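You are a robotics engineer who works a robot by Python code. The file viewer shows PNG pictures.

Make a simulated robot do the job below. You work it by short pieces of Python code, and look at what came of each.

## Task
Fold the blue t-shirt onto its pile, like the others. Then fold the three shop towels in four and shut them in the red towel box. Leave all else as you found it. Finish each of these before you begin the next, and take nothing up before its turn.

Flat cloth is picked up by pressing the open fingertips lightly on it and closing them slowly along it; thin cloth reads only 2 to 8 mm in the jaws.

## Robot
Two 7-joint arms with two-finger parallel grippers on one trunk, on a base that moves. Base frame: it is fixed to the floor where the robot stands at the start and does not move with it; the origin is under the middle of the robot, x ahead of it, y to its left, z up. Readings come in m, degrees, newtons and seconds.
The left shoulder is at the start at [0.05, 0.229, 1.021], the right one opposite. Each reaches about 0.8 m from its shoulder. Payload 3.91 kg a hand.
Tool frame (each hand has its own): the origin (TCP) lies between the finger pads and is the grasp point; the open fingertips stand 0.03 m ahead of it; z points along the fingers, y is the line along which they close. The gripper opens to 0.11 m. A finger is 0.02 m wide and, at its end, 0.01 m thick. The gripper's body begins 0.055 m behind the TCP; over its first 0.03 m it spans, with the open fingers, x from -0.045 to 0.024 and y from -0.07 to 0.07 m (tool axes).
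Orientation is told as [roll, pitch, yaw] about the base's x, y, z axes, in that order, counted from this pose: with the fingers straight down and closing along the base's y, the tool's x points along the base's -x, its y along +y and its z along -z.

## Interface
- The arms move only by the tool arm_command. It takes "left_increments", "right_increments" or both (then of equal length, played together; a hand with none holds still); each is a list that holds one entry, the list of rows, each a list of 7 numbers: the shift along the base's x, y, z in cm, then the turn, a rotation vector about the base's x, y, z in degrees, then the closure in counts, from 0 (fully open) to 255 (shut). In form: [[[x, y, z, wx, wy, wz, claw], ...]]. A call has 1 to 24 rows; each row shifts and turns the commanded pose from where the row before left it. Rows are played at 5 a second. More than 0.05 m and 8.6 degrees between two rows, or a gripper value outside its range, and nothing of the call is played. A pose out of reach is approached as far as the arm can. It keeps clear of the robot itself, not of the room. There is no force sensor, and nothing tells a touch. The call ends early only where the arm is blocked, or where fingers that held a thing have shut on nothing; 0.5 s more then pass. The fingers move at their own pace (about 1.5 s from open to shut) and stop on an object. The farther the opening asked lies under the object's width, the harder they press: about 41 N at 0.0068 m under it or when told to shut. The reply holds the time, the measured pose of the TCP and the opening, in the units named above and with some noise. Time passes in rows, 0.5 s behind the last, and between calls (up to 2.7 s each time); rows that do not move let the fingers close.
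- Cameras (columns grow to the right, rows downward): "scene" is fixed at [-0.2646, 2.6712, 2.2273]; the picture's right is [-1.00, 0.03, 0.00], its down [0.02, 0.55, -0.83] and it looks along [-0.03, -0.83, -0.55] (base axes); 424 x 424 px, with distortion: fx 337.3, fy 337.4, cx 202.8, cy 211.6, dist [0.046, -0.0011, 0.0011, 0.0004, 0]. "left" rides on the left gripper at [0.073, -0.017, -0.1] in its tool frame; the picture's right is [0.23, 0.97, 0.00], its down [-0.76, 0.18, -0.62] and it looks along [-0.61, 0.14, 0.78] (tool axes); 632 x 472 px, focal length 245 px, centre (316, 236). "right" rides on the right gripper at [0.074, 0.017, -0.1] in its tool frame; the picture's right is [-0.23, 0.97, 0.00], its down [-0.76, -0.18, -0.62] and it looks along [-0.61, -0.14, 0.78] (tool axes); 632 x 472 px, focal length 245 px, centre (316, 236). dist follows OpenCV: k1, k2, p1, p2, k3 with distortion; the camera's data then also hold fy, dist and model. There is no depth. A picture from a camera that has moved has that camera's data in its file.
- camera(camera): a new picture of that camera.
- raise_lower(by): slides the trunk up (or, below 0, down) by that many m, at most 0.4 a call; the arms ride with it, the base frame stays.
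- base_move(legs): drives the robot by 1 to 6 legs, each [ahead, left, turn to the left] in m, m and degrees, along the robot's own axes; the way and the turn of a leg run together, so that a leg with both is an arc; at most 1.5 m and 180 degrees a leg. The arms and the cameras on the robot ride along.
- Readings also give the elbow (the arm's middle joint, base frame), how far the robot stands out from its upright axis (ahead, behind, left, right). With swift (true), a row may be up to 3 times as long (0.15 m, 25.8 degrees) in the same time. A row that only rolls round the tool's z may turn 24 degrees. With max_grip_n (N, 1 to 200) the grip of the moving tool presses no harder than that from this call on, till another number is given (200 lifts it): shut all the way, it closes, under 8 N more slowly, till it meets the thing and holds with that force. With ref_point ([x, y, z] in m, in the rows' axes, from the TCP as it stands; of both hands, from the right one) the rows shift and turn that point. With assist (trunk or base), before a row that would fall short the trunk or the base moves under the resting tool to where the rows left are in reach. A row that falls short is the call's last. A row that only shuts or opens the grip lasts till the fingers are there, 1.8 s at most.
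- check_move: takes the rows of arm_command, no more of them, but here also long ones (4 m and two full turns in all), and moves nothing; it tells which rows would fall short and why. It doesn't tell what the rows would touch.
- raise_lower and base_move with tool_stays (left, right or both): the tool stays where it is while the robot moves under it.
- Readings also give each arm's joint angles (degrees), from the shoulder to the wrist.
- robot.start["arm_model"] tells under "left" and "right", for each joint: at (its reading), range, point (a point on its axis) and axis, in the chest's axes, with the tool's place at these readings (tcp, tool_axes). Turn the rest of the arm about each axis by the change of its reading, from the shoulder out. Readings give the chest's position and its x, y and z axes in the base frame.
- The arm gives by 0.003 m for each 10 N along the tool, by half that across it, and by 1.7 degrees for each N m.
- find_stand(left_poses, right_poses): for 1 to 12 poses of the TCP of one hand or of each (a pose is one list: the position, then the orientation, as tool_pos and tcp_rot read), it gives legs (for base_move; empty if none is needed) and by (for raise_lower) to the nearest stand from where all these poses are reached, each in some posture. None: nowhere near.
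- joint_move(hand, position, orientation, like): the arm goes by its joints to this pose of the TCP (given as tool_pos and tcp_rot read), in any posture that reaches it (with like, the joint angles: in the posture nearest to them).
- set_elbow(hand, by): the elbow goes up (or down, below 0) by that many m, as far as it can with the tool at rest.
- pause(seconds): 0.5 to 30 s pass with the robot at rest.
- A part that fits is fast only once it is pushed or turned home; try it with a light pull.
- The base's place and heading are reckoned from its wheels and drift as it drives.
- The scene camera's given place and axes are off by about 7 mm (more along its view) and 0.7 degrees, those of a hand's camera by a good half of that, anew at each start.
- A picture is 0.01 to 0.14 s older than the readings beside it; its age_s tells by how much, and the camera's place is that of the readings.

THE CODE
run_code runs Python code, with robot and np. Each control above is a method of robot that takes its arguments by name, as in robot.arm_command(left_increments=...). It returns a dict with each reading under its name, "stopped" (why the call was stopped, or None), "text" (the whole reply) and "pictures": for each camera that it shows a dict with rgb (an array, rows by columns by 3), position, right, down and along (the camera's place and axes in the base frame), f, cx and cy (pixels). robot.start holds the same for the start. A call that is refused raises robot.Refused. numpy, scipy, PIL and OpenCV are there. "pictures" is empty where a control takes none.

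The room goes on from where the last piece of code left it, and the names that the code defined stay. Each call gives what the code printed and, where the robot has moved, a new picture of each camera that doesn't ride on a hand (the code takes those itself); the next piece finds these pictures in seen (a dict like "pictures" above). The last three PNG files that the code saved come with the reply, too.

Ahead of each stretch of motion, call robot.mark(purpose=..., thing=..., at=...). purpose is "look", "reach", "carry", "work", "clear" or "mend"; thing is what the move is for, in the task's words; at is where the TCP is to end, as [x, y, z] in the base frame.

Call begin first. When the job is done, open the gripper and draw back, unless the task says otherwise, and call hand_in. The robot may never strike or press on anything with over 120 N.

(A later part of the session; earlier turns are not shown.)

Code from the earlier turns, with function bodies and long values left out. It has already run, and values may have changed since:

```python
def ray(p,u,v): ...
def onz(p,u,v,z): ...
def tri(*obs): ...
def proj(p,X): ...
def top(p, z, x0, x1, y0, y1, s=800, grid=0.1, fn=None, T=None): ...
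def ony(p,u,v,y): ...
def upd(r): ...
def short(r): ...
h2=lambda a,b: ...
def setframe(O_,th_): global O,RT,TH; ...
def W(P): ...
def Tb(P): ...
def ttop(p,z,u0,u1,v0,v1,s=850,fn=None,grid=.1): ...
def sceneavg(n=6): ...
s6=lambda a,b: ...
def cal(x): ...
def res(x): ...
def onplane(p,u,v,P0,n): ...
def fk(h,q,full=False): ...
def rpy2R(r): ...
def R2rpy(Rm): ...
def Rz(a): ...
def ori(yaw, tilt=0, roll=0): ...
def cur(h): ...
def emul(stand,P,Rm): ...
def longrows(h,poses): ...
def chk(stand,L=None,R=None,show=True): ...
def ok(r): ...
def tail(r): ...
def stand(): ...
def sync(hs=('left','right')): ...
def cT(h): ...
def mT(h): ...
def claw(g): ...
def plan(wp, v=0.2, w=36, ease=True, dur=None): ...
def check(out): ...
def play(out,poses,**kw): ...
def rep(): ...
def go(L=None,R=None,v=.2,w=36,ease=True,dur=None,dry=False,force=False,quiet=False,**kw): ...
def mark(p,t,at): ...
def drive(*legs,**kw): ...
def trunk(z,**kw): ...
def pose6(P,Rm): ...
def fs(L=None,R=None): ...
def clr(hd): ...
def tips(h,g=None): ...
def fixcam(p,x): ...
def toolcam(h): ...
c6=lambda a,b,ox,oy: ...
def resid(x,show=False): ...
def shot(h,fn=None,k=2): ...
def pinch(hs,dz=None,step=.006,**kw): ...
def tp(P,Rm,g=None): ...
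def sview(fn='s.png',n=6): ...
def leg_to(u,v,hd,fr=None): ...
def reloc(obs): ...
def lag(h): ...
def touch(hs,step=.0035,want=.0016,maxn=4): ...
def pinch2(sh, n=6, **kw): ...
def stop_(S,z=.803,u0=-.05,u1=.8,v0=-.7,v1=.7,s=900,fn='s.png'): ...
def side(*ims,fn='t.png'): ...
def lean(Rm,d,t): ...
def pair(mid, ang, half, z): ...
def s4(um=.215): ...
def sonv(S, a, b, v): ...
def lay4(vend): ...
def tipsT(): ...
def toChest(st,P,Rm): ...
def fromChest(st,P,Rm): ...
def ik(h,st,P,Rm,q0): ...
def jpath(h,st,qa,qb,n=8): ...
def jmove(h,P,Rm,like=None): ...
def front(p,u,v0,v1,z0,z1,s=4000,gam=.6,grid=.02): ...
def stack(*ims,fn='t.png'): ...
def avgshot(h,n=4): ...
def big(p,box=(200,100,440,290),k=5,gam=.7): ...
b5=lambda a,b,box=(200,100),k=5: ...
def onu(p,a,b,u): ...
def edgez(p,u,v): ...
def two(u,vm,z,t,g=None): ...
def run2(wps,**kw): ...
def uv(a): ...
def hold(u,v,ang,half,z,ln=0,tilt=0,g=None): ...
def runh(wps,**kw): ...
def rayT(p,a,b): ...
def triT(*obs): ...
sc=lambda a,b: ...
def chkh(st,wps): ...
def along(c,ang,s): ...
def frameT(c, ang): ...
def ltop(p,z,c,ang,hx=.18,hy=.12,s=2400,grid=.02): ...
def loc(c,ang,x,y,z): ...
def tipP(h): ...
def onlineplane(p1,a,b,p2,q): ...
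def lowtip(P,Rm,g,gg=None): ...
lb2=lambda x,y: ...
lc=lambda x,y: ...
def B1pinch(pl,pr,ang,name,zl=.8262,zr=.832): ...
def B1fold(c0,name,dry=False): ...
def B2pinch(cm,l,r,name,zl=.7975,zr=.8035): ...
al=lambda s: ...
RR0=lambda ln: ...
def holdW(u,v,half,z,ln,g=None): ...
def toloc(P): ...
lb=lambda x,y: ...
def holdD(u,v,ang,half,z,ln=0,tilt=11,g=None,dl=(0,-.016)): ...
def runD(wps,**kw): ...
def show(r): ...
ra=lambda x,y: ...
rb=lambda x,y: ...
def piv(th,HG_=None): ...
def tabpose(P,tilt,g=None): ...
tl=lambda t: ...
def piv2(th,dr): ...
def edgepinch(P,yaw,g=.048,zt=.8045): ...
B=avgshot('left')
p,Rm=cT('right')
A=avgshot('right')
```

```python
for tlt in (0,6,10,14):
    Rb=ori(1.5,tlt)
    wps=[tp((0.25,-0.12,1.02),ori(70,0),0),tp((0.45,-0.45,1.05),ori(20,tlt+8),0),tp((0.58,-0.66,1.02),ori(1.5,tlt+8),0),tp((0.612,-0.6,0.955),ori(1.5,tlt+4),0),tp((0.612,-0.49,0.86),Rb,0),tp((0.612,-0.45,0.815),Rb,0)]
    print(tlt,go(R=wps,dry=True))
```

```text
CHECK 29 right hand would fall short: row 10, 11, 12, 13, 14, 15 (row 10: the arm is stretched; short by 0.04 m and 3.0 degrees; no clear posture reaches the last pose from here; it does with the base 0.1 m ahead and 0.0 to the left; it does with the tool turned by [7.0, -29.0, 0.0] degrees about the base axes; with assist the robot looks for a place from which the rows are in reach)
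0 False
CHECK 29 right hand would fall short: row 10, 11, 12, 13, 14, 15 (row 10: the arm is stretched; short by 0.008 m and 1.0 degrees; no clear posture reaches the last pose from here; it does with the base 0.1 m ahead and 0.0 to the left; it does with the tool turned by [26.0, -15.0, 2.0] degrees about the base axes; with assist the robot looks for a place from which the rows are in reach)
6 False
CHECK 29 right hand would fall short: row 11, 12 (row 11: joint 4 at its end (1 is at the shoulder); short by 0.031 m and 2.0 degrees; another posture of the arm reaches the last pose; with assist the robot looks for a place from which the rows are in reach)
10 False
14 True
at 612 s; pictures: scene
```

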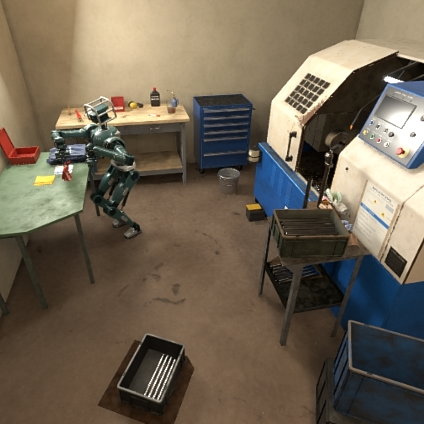

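```python
mark('carry','red shop towel',(0.607,-0.45,0.845))
wps=[tp((0.25,-0.12,1.025),ori(72,4),0),tp((0.45,-0.45,1.05),ori(22,20),0),tp((0.575,-0.655,1.025),ori(1.5,22),0),tp((0.605,-0.665,0.975),ori(1.5,20),0),tp((0.612,-0.61,0.945),ori(1.5,18),0),tp((0.614,-0.55,0.915),ori(1.5,16),0)]
go(R=wps,v=[.16,.22,.2,.1,.1,.09])
A=avgshot('right')
side(big(A,box=(0,0,632,400),k=2),fn='a.png')
sview()
```

```text
CHECK 31 right hand would fall short: row 12 (row 12: joint 4 at its end (1 is at the shoulder); short by 0.024 m and 1.0 degrees; another posture of the arm reaches the last pose; with assist the robot looks for a place from which the rows are in reach)
Traceback (most recent call last):
  File "code171", line 3, in <module>
    go(R=wps,v=[.16,.22,.2,.1,.1,.09])
    ~~^^^^^^^^^^^^^^^^^^^^^^^^^^^^^^^^
  File "code14", line 73, in go
    raise RuntimeError('not reachable')
RuntimeError: not reachable
at 612 s; pictures: scene
```

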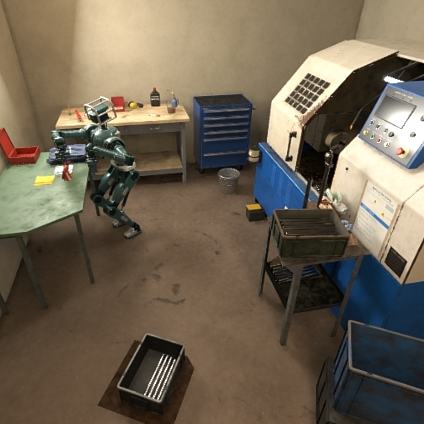

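```python
wps=[tp((0.25,-0.12,1.025),ori(72,4),0),tp((0.44,-0.45,1.05),ori(22,20),0),tp((0.56,-0.645,1.025),ori(1.5,24),0),tp((0.585,-0.658,0.975),ori(1.5,24),0),tp((0.60,-0.61,0.945),ori(1.5,20),0),tp((0.608,-0.55,0.915),ori(1.5,17),0)]
go(R=wps,v=[.16,.22,.2,.1,.1,.09])
A=avgshot('right')
side(big(A,box=(0,0,632,400),k=2),fn='a.png')
sview()
```

```text
left at [-0.0893  0.1919  0.9695] rpy [  0.   -0.2 -15.5] lag mm [-0.1  0.   0. ] gap 0.0384 q [107.5, 83.8, -84.9, 125.9, 105.2, -106.7, -1.0]
right at [ 0.5991 -0.5497  0.9438] rpy [  0.1 -17.2   1.3] lag mm [-0.2  0.5  0.1] gap 0.0082 q [97.7, 58.4, -85.1, 36.9, 81.4, -83.0, 6.7]
t 619.2 stand [-0.191 -0.269 29.988  1.049]
at 620 s; pictures: scene, a.png, s.png
```

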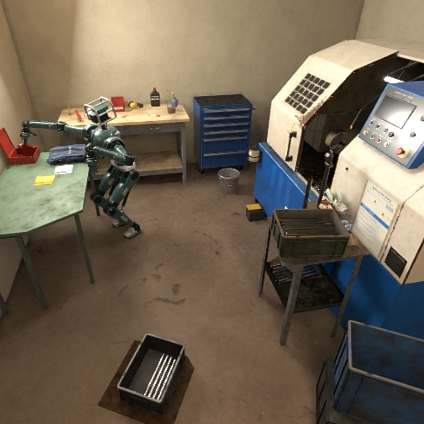

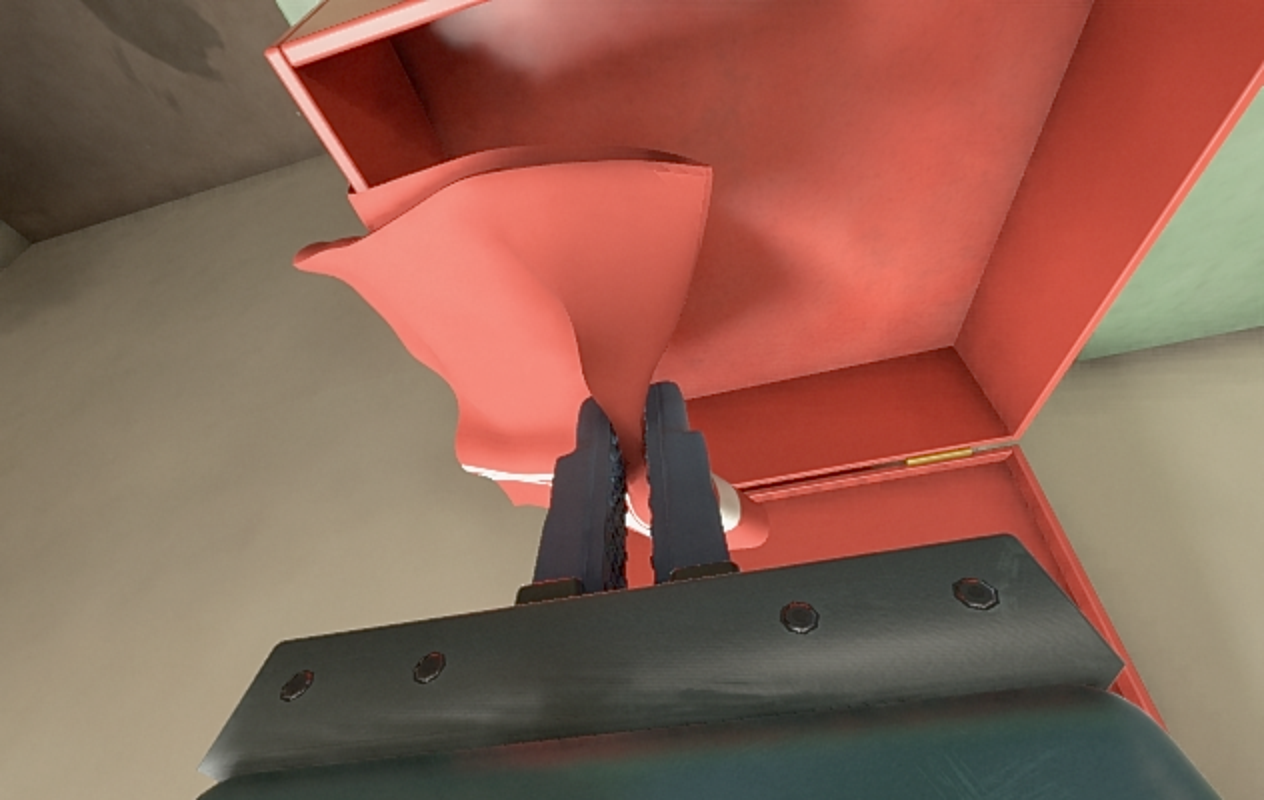

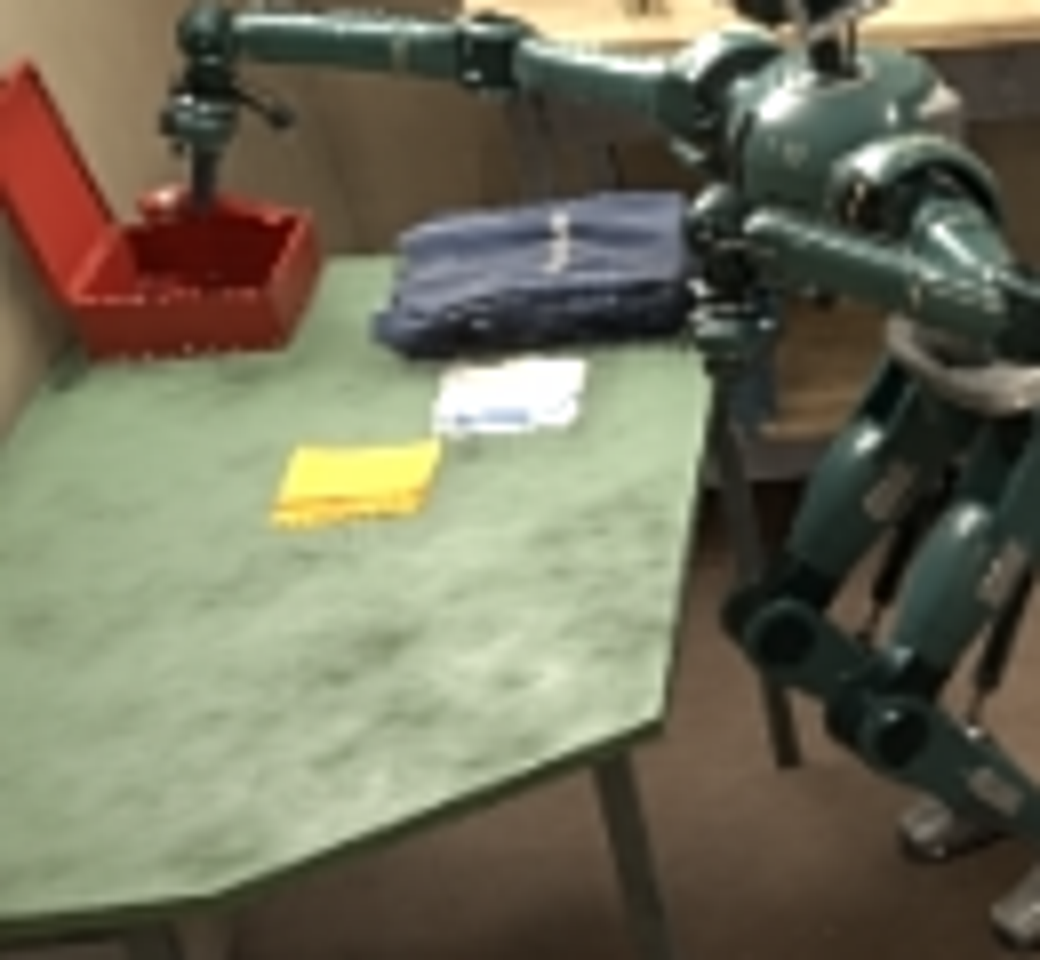

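```python
ttop(A,0.88,0.47,0.80,-0.70,-0.34,s=2500,fn='a.png',grid=.05)
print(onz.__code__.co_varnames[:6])
```

```text
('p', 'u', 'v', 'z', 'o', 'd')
at 620 s; pictures: a.png
```

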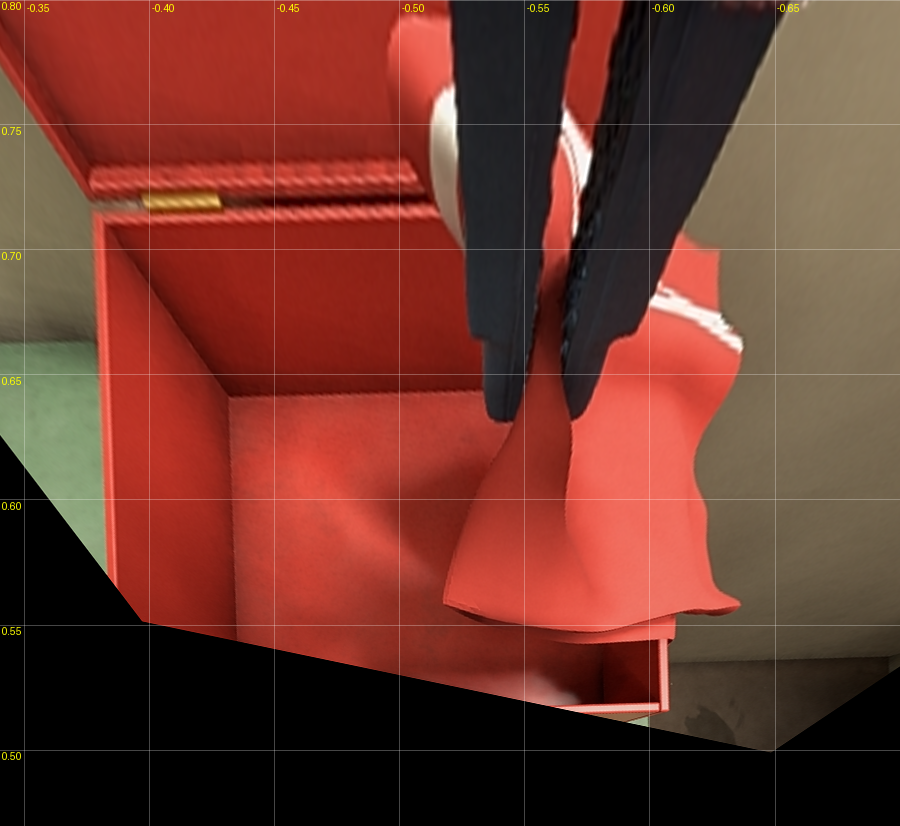

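```python
wps=[tp((0.61,-0.505,0.875),ori(1.5,16),0),tp((0.612,-0.475,0.84),ori(1.5,15),0),tp((0.612,-0.455,0.819),ori(1.5,14),0)]
go(R=wps,v=[.08,.07,.05])
A=avgshot('right')
side(big(A,box=(0,0,632,400),k=2),fn='a.png')
ttop(A,0.815,0.47,0.80,-0.70,-0.34,s=2500,fn='b.png',grid=.05)
```

```text
left at [-0.0894  0.1918  0.9696] rpy [  0.   -0.2 -15.5] lag mm [-0.2 -0.1  0.1] gap 0.0384 q [107.5, 83.8, -84.9, 125.9, 105.2, -106.7, -1.0]
right at [ 0.6044 -0.4553  0.8491] rpy [ -0.  -13.9   1.5] lag mm [-0.3 -0.1  1. ] gap 0.0085 q [86.0, 49.0, -83.8, 36.0, 82.0, -76.4, 16.0]
t 622.3 stand [-0.191 -0.269 29.98   1.049]
at 622 s; pictures: scene, a.png, b.png
```

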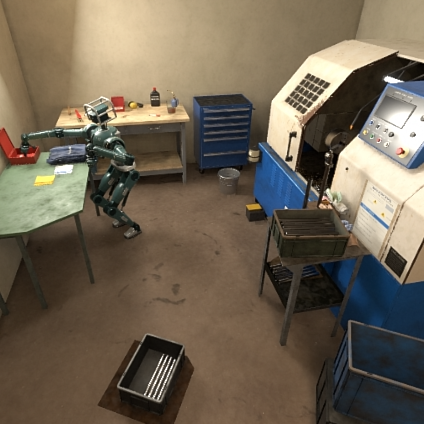

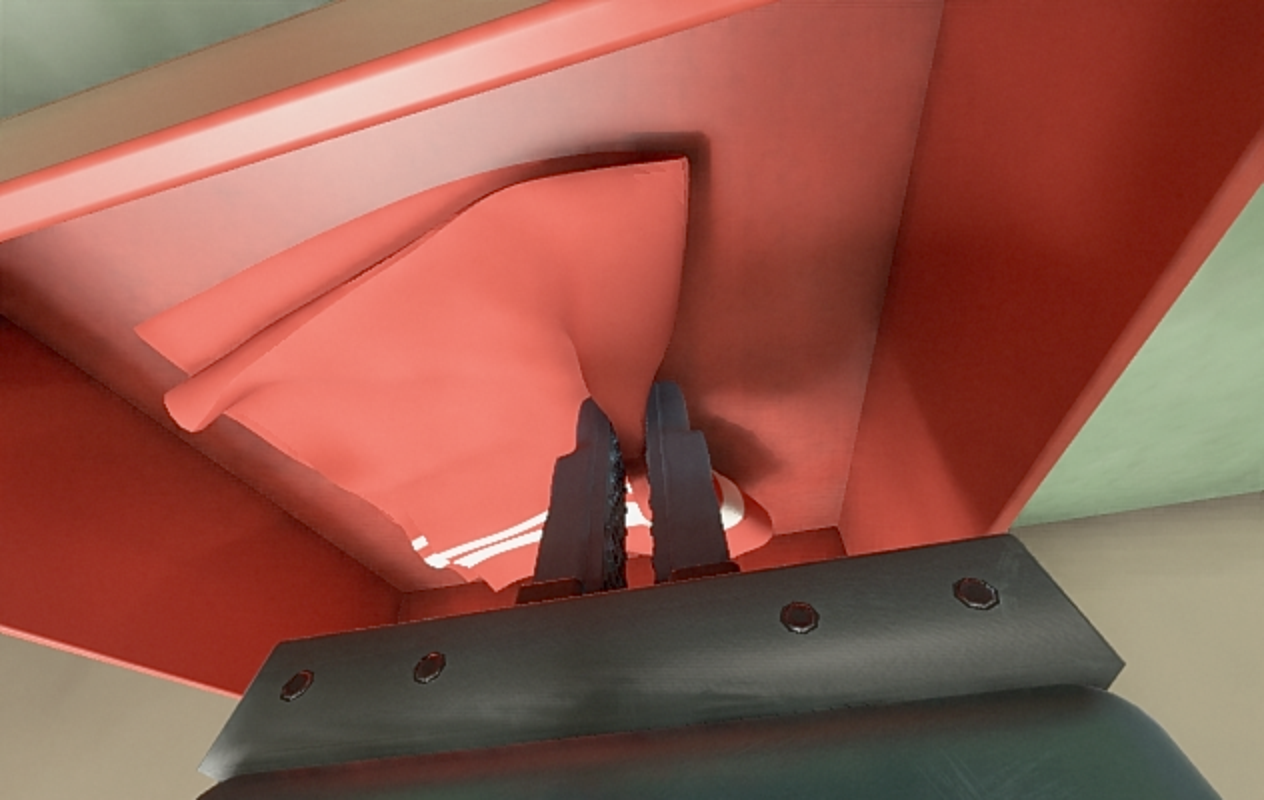

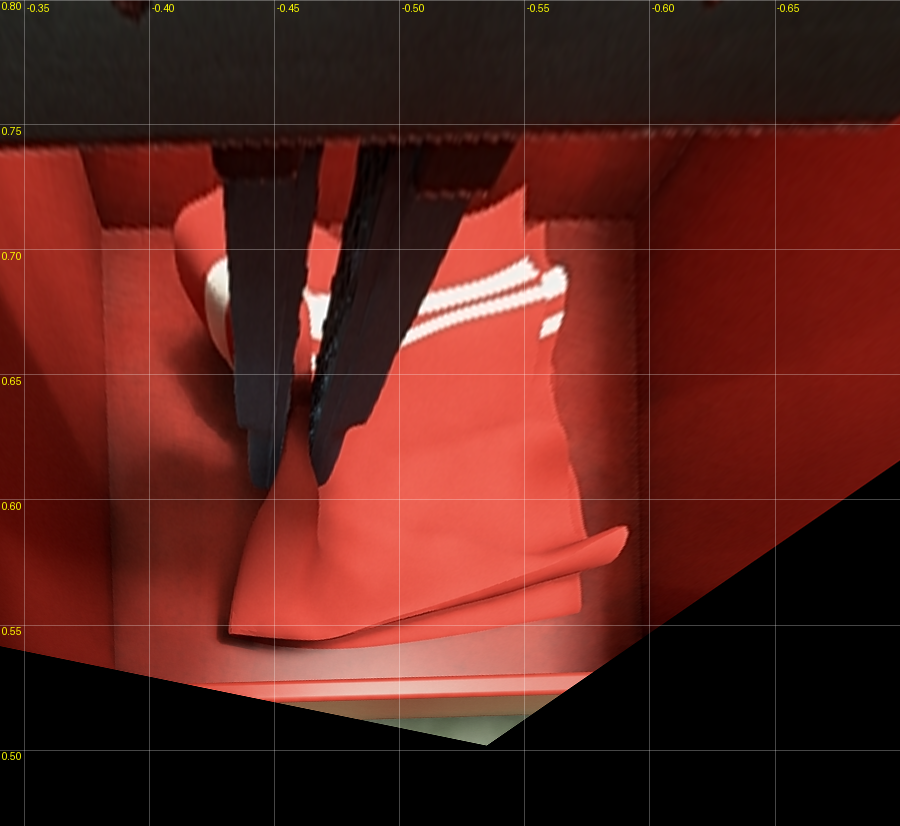

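```python
go(R=[tp((0.604,-0.453,0.8165),ori(-1.5,14),0)],v=.03,quiet=True)
mark('clear','red shop towel',(0.59,-0.45,0.90))
go(R=[tp((0.604,-0.44,0.8165),ori(-1.5,14),.034),tp((0.603,-0.436,0.822),ori(-1.5,14),.034),tp((0.595,-0.44,0.865),ori(0,15),.034)],v=[.02,.03,.08],dur=[.7,.3,0])
A=avgshot('right')
side(big(A,box=(0,0,632,400),k=2),fn='a.png')
ttop(A,0.815,0.47,0.80,-0.70,-0.34,s=2500,fn='b.png',grid=.05)
```

```text
left at [-0.0894  0.192   0.9696] rpy [  0.   -0.2 -15.4] lag mm [-0.2  0.1  0.1] gap 0.0384 q [107.2, 83.9, -85.2, 126.1, 104.8, -106.3, -1.1]
right at [ 0.5864 -0.4393  0.8939] rpy [  0.1 -15.   -0.1] lag mm [-0.9  0.7 -0.1] gap 0.0326 q [90.2, 53.8, -84.2, 49.4, 79.8, -81.1, 25.7]
t 625.4 stand [-0.191 -0.269 29.988  1.052]
at 625 s; pictures: scene, a.png, b.png
```

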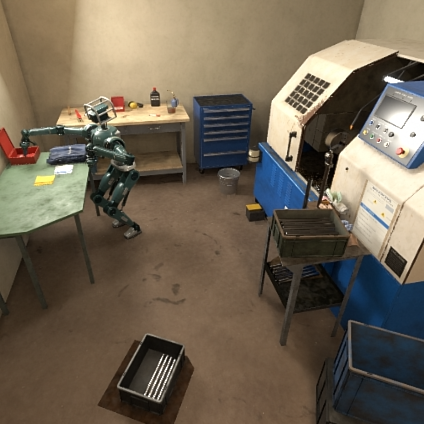

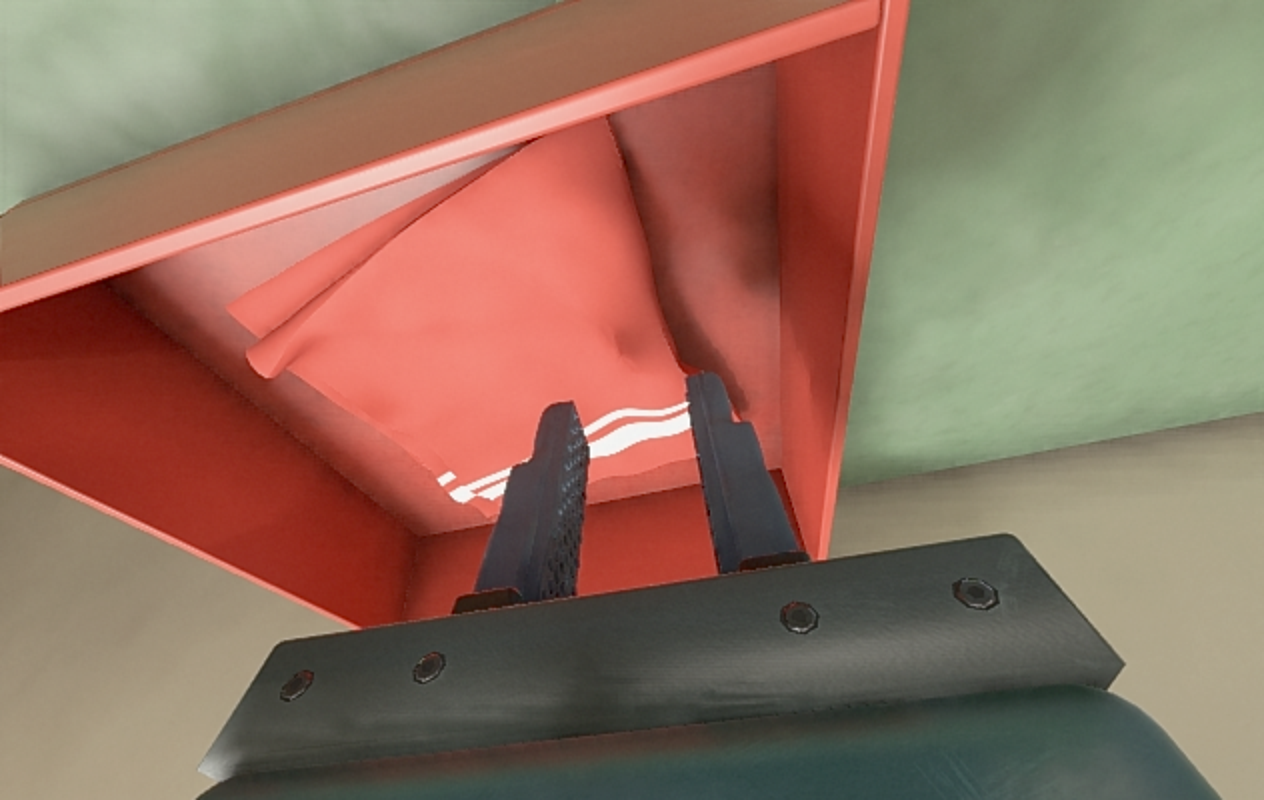

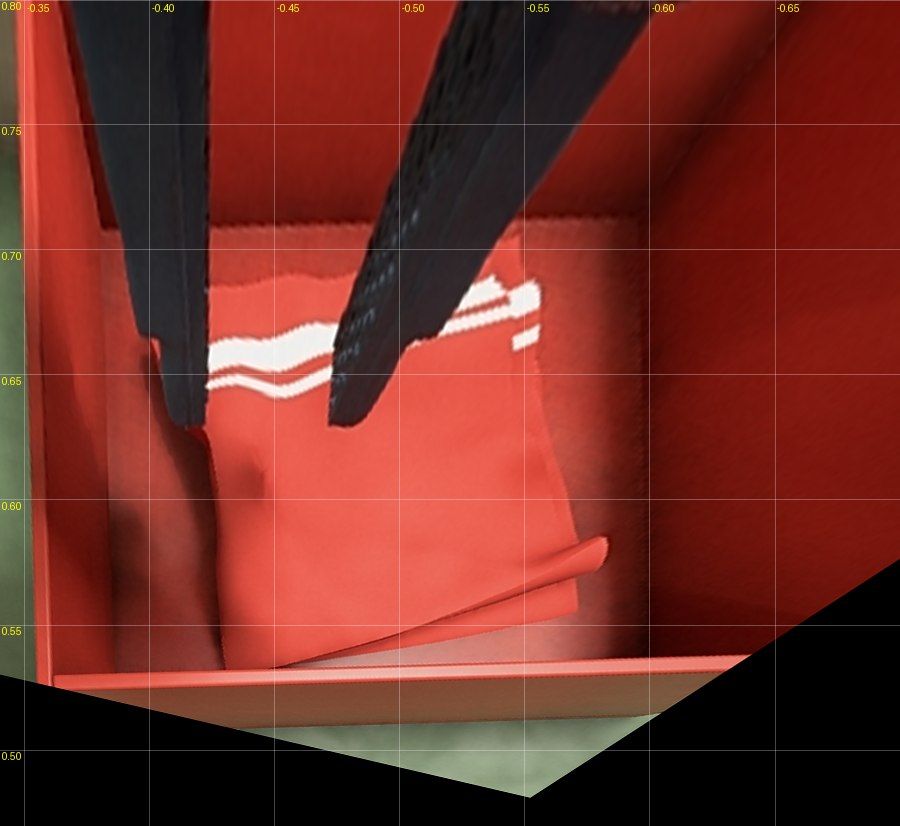

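```python
mark('work','red shop towel',(0.555,-0.547,0.845))
Rp=ori(12,12)
go(R=[tp((0.572,-0.53,0.868),ori(9,13),.02),tp((0.562,-0.547,0.845),Rp,.02),tp((0.562,-0.547,0.8135),Rp,.02)],v=[.14,.08,.04])
A=avgshot('right')
mark('clear','red shop towel',(0.56,-0.5,0.96))
go(R=[tp((0.563,-0.545,0.85),Rp,.02),tp((0.572,-0.50,0.94),ori(12,8),.03)],v=[.08,.16])
B=avgshot('right')
side(big(A,box=(100,0,532,400),k=2),big(B,box=(100,0,532,400),k=2),fn='a.png')
ttop(B,0.815,0.47,0.80,-0.70,-0.34,s=2500,fn='b.png',grid=.05)
```

```text
left at [-0.0895  0.192   0.9695] rpy [  0.   -0.2 -15.5] lag mm [-0.3  0.2  0. ] gap 0.0384 q [107.6, 83.7, -84.8, 125.8, 105.3, -106.8, -0.9]
right at [ 0.5553 -0.5474  0.8437] rpy [  0.3 -12.   11.8] lag mm [-0.6  0.9  0.9] gap 0.019 q [85.6, 68.1, -87.0, 53.9, 88.7, -76.2, 3.9]
t 628.3 stand [-0.191 -0.269 29.988  1.048]
left at [-0.0893  0.1919  0.9696] rpy [  0.   -0.2 -15.5] lag mm [-0.1  0.   0.1] gap 0.0384 q [107.6, 83.7, -84.8, 125.8, 105.3, -106.8, -0.9]
right at [ 0.5667 -0.4998  0.9702] rpy [-0.1 -8.2 12. ] lag mm [-1.2  1.   0.5] gap 0.0286 q [100.4, 55.1, -83.0, 40.0, 81.4, -96.3, 2.1]
t 630.1 stand [-0.191 -0.269 29.988  1.048]
at 630 s; pictures: scene, a.png, b.png
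```

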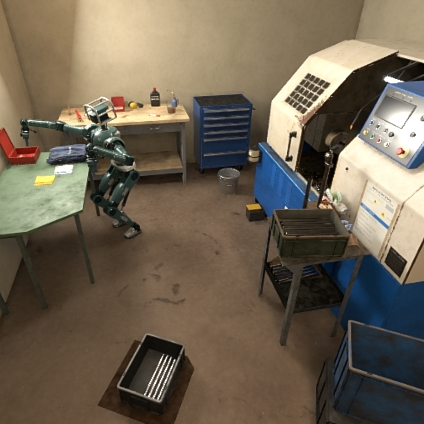

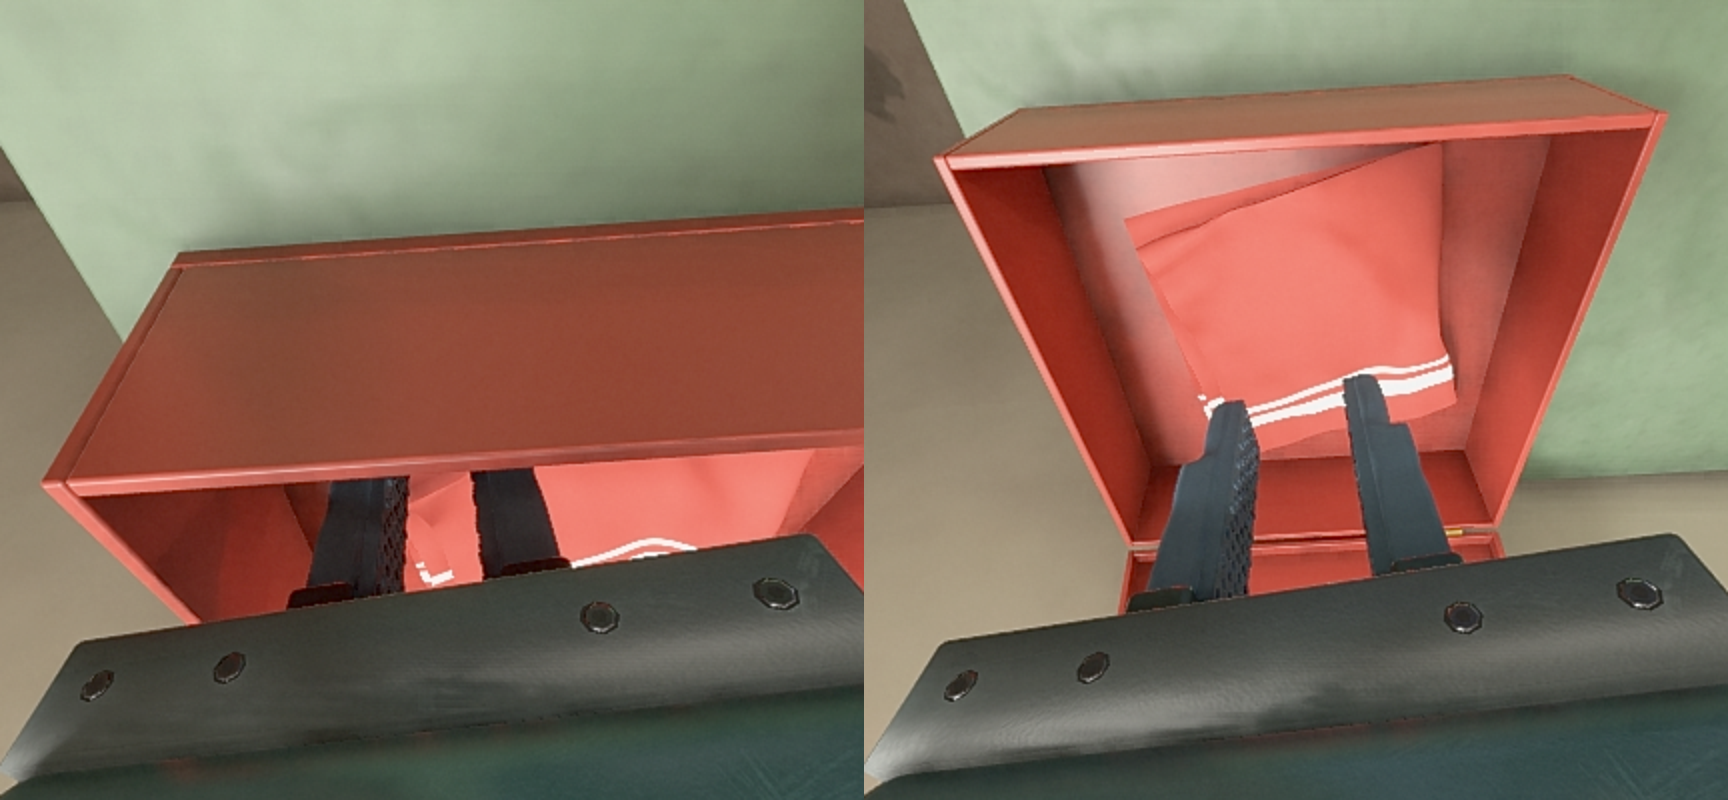

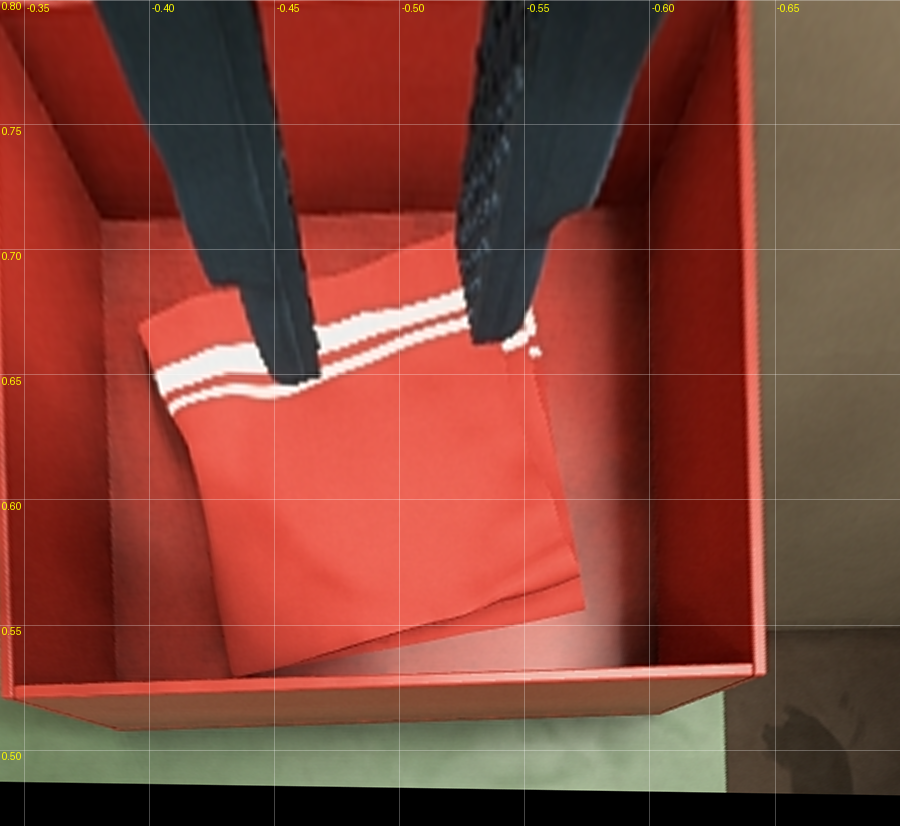

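```python
mark('reach','white shop towel',(0.175,-0.2,0.835))
go(R=[tp((0.40,-0.33,0.965),ori(50,4),.04),tp((0.20,-0.205,0.925),lean(ori(86),0,4),.048),tp((0.178,-0.198,0.89),lean(ori(90),0,5),.048)],v=[.22,.22,.1],w=40)
A=avgshot('right')
side(big(A,box=(100,0,532,400),k=2),fn='a.png')
ttop(A,0.808,0.08,0.38,-0.35,-0.05,s=3000,fn='b.png',grid=.05)
```

```text
left at [-0.0893  0.1919  0.9695] rpy [  0.   -0.2 -15.5] lag mm [-0.1  0.   0. ] gap 0.0384 q [107.5, 83.8, -84.9, 125.9, 105.1, -106.6, -1.0]
right at [ 0.1743 -0.1978  0.9193] rpy [-4.9  0.  90. ] lag mm [-1.1  0.2 -0.6] gap 0.0486 q [96.6, 39.3, -84.7, 125.3, 95.2, -96.9, 26.3]
t 633.7 stand [-0.191 -0.269 29.988  1.05 ]
at 634 s; pictures: scene, a.png, b.png
```

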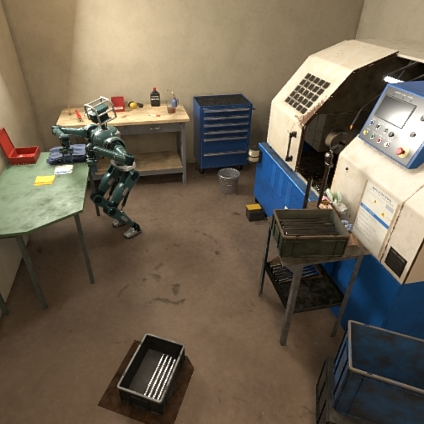

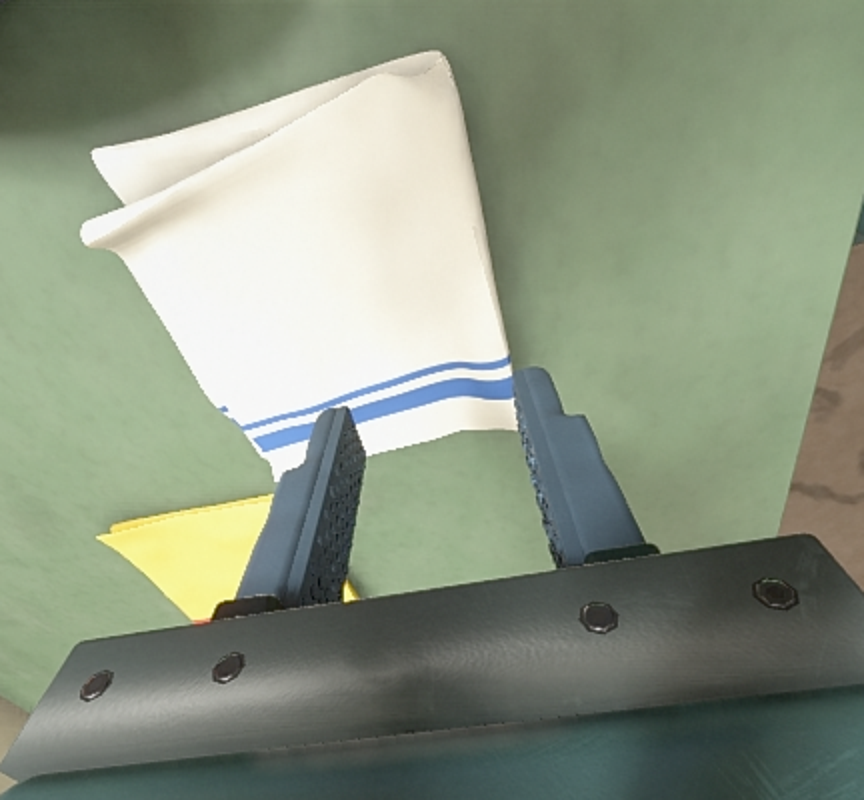

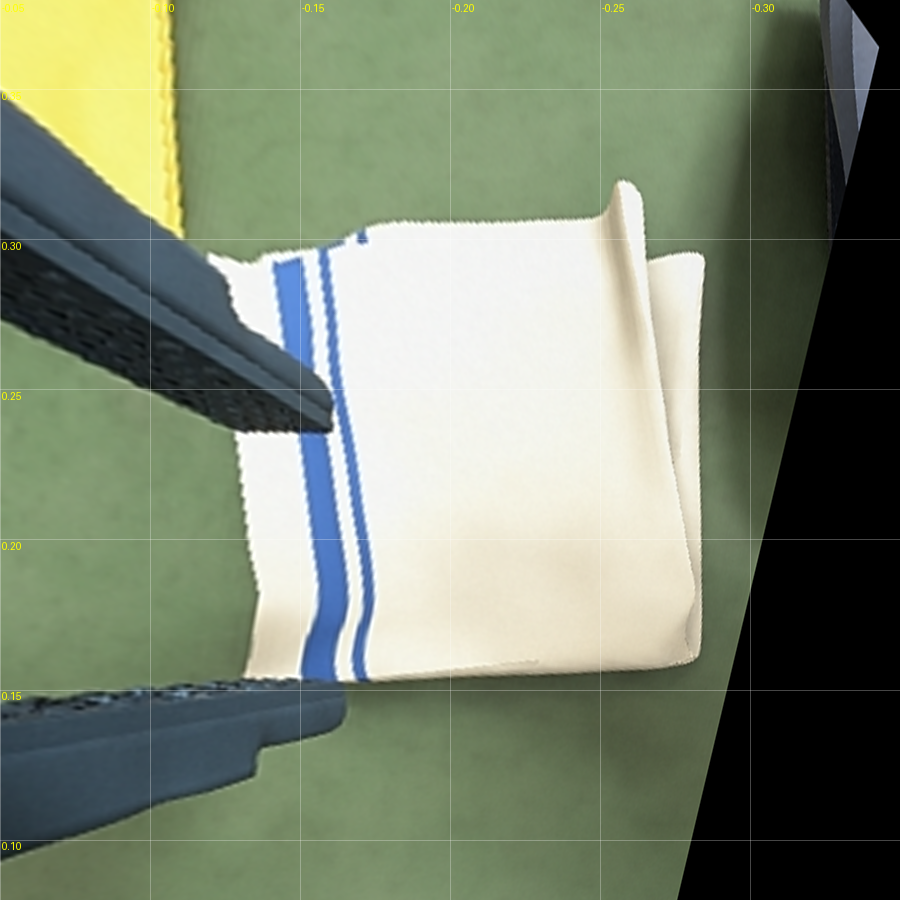

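```python
mark('reach','white shop towel',(0.19,-0.206,0.833))
edgepinch((0.155,-0.206),92)
```

```text
{'right': (np.float64(0.8336), np.float64(3.2))}
left at [-0.0897  0.1918  0.9693] rpy [  0.   -0.3 -15.5] lag mm [-0.5 -0.1 -0.2] gap 0.0384 q [107.5, 83.8, -84.9, 125.9, 105.2, -106.7, -1.0]
right at [ 0.1916 -0.2036  0.8338] rpy [-5.1 -0.3 92. ] lag mm [-0.8  1.1  3.4] gap 0.0088 q [87.5, 42.3, -92.8, 125.1, 81.1, -88.9, 21.1]
t 637.9 stand [-0.191 -0.269 29.988  1.049]
at 638 s; pictures: scene, a.png
```

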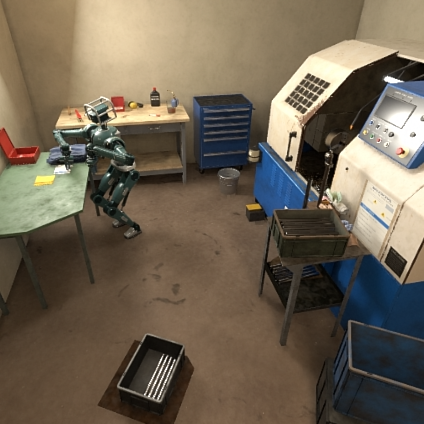

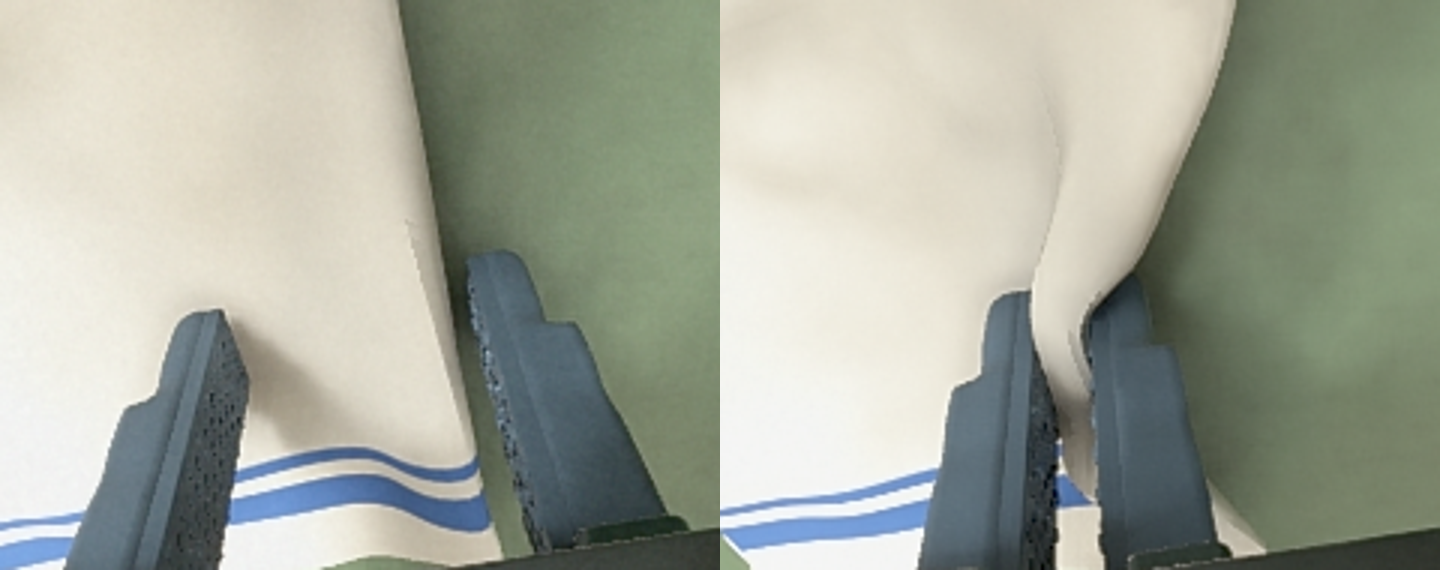

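```python
mark('carry','white shop towel',(0.607,-0.45,0.85))
p,Rm=cT('right')
go(R=[(p+[0.012,0,.05],Rm,0),(p+[0.052,0,.12],ori(92),0)],v=[.07,.09])
A=avgshot('right')
side(big(A,box=(100,40,540,400),k=3),fn='a.png')
sview()
```

```text
left at [-0.0893  0.1919  0.9692] rpy [  0.   -0.2 -15.4] lag mm [-0.1  0.  -0.3] gap 0.0384 q [107.4, 83.8, -85.0, 125.9, 105.1, -106.6, -1.0]
right at [ 0.2434 -0.2043  0.9503] rpy [-0.2 -0.1 92.2] lag mm [-1.   0.3 -0.1] gap 0.0082 q [98.4, 44.0, -83.1, 111.8, 100.3, -99.4, 6.9]
t 640.5 stand [-0.191 -0.269 29.988  1.05 ]
at 641 s; pictures: scene, a.png, s.png
```

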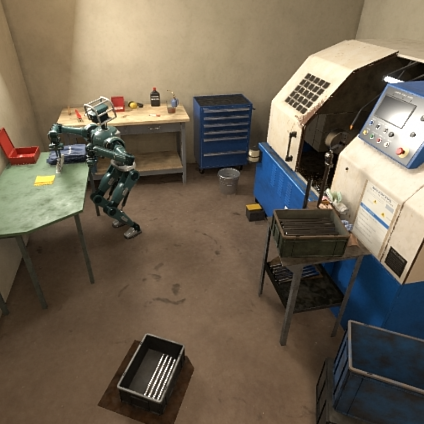

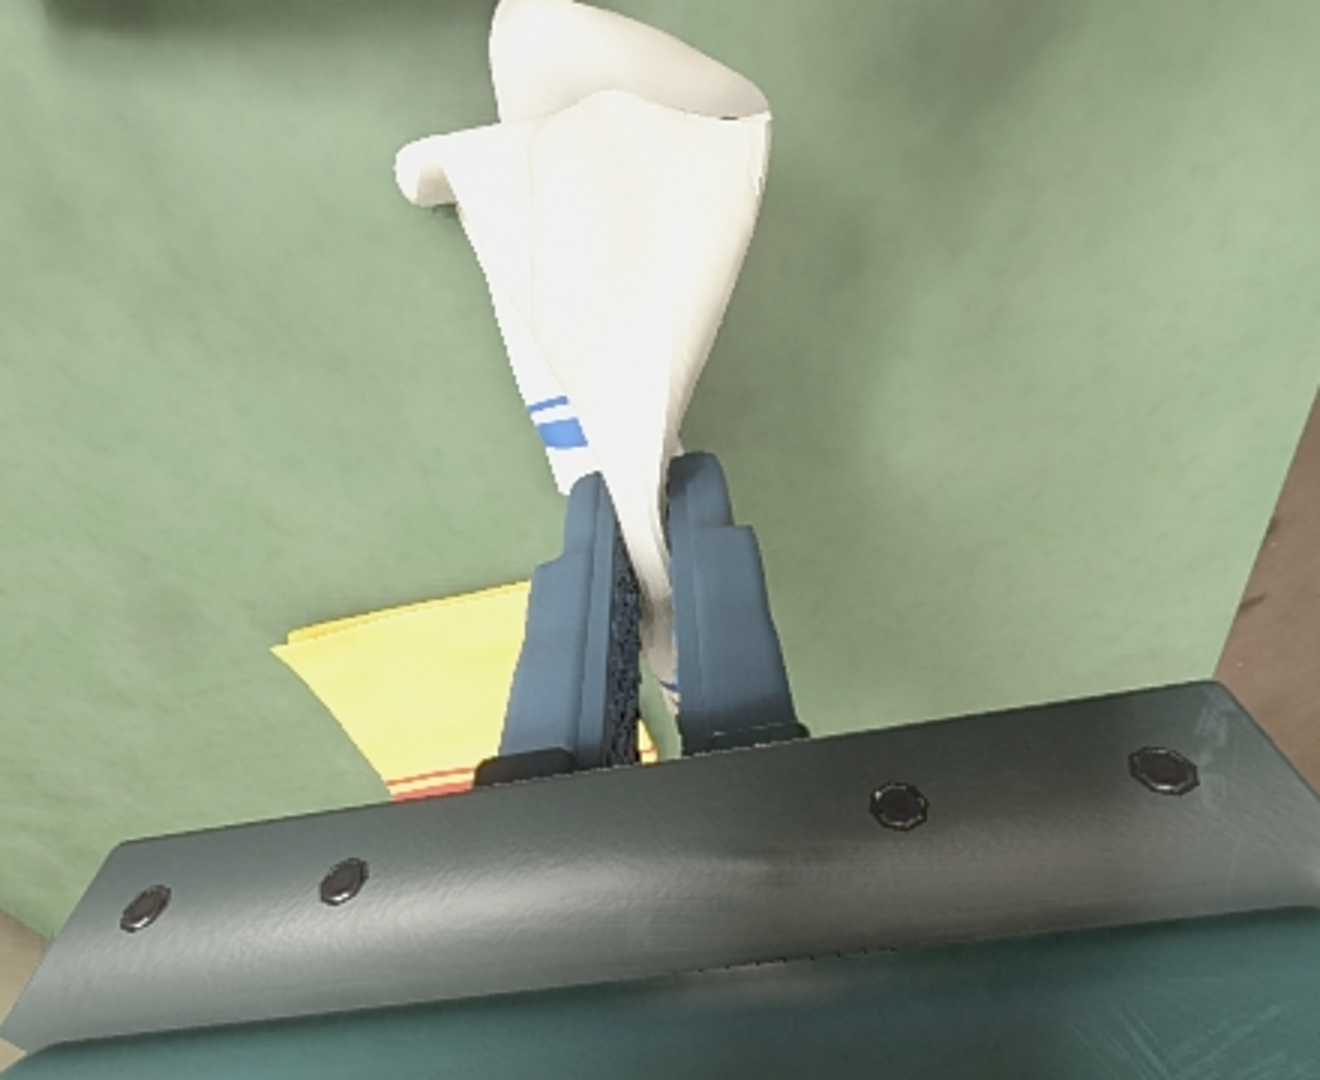

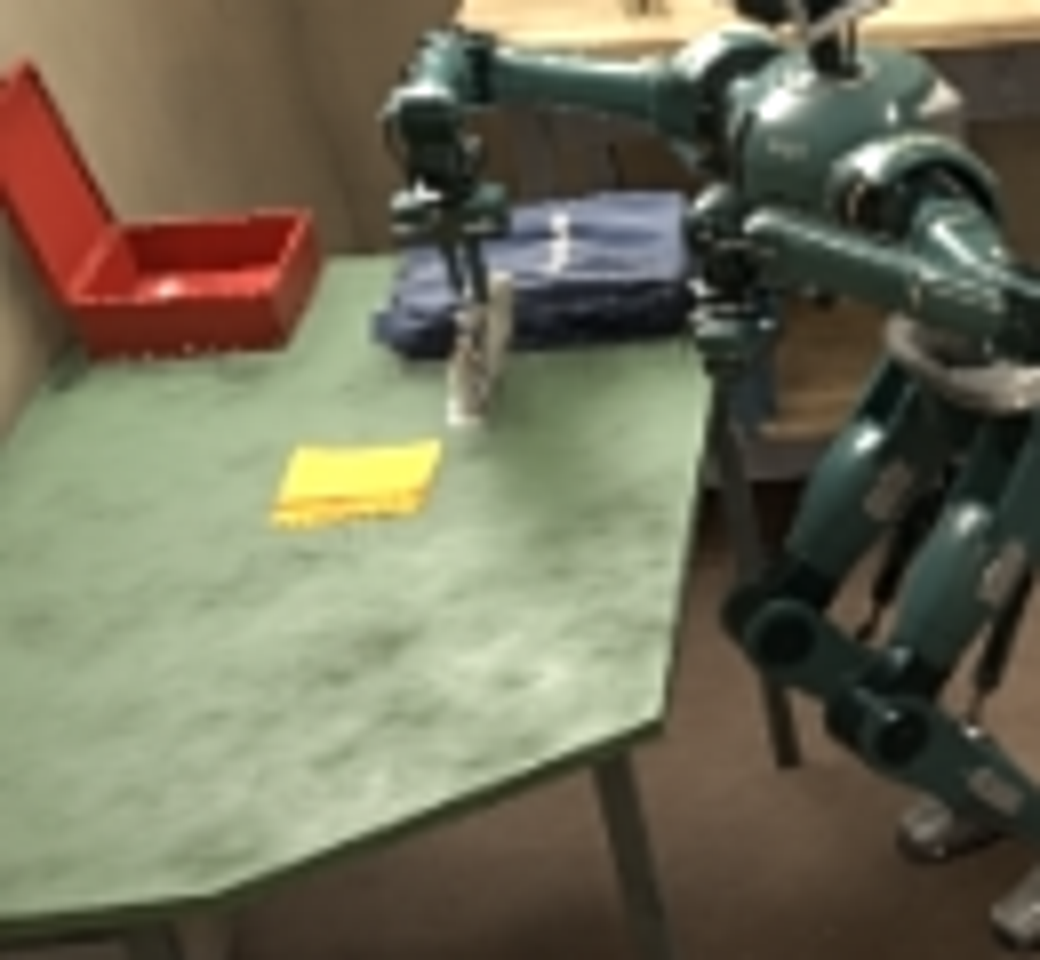

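```python
wps=[tp((0.31,-0.225,1.025),ori(70,4),0),tp((0.45,-0.45,1.05),ori(22,20),0),tp((0.56,-0.645,1.025),ori(0,24),0),tp((0.585,-0.658,0.975),ori(-1,24),0),tp((0.598,-0.61,0.945),ori(-2,20),0),tp((0.605,-0.55,0.915),ori(-2,16),0)]
go(R=wps,v=[.16,.22,.2,.1,.1,.09])
A=avgshot('right')
side(big(A,box=(0,0,632,400),k=2),fn='a.png')
ttop(A,0.88,0.47,0.80,-0.70,-0.34,s=2500,fn='b.png',grid=.05)
```

```text
left at [-0.0892  0.1917  0.9693] rpy [  0.   -0.2 -15.5] lag mm [-0.  -0.2 -0.2] gap 0.0384 q [107.5, 83.8, -84.9, 125.9, 105.2, -106.7, -1.0]
right at [ 0.5956 -0.5487  0.9433] rpy [  0.2 -16.2  -2. ] lag mm [-1.1  1.  -0.5] gap 0.0075 q [98.3, 58.4, -86.6, 37.5, 81.5, -83.9, 10.7]
t 647.4 stand [-0.191 -0.269 29.988  1.049]
at 648 s; pictures: scene, a.png, b.png
```

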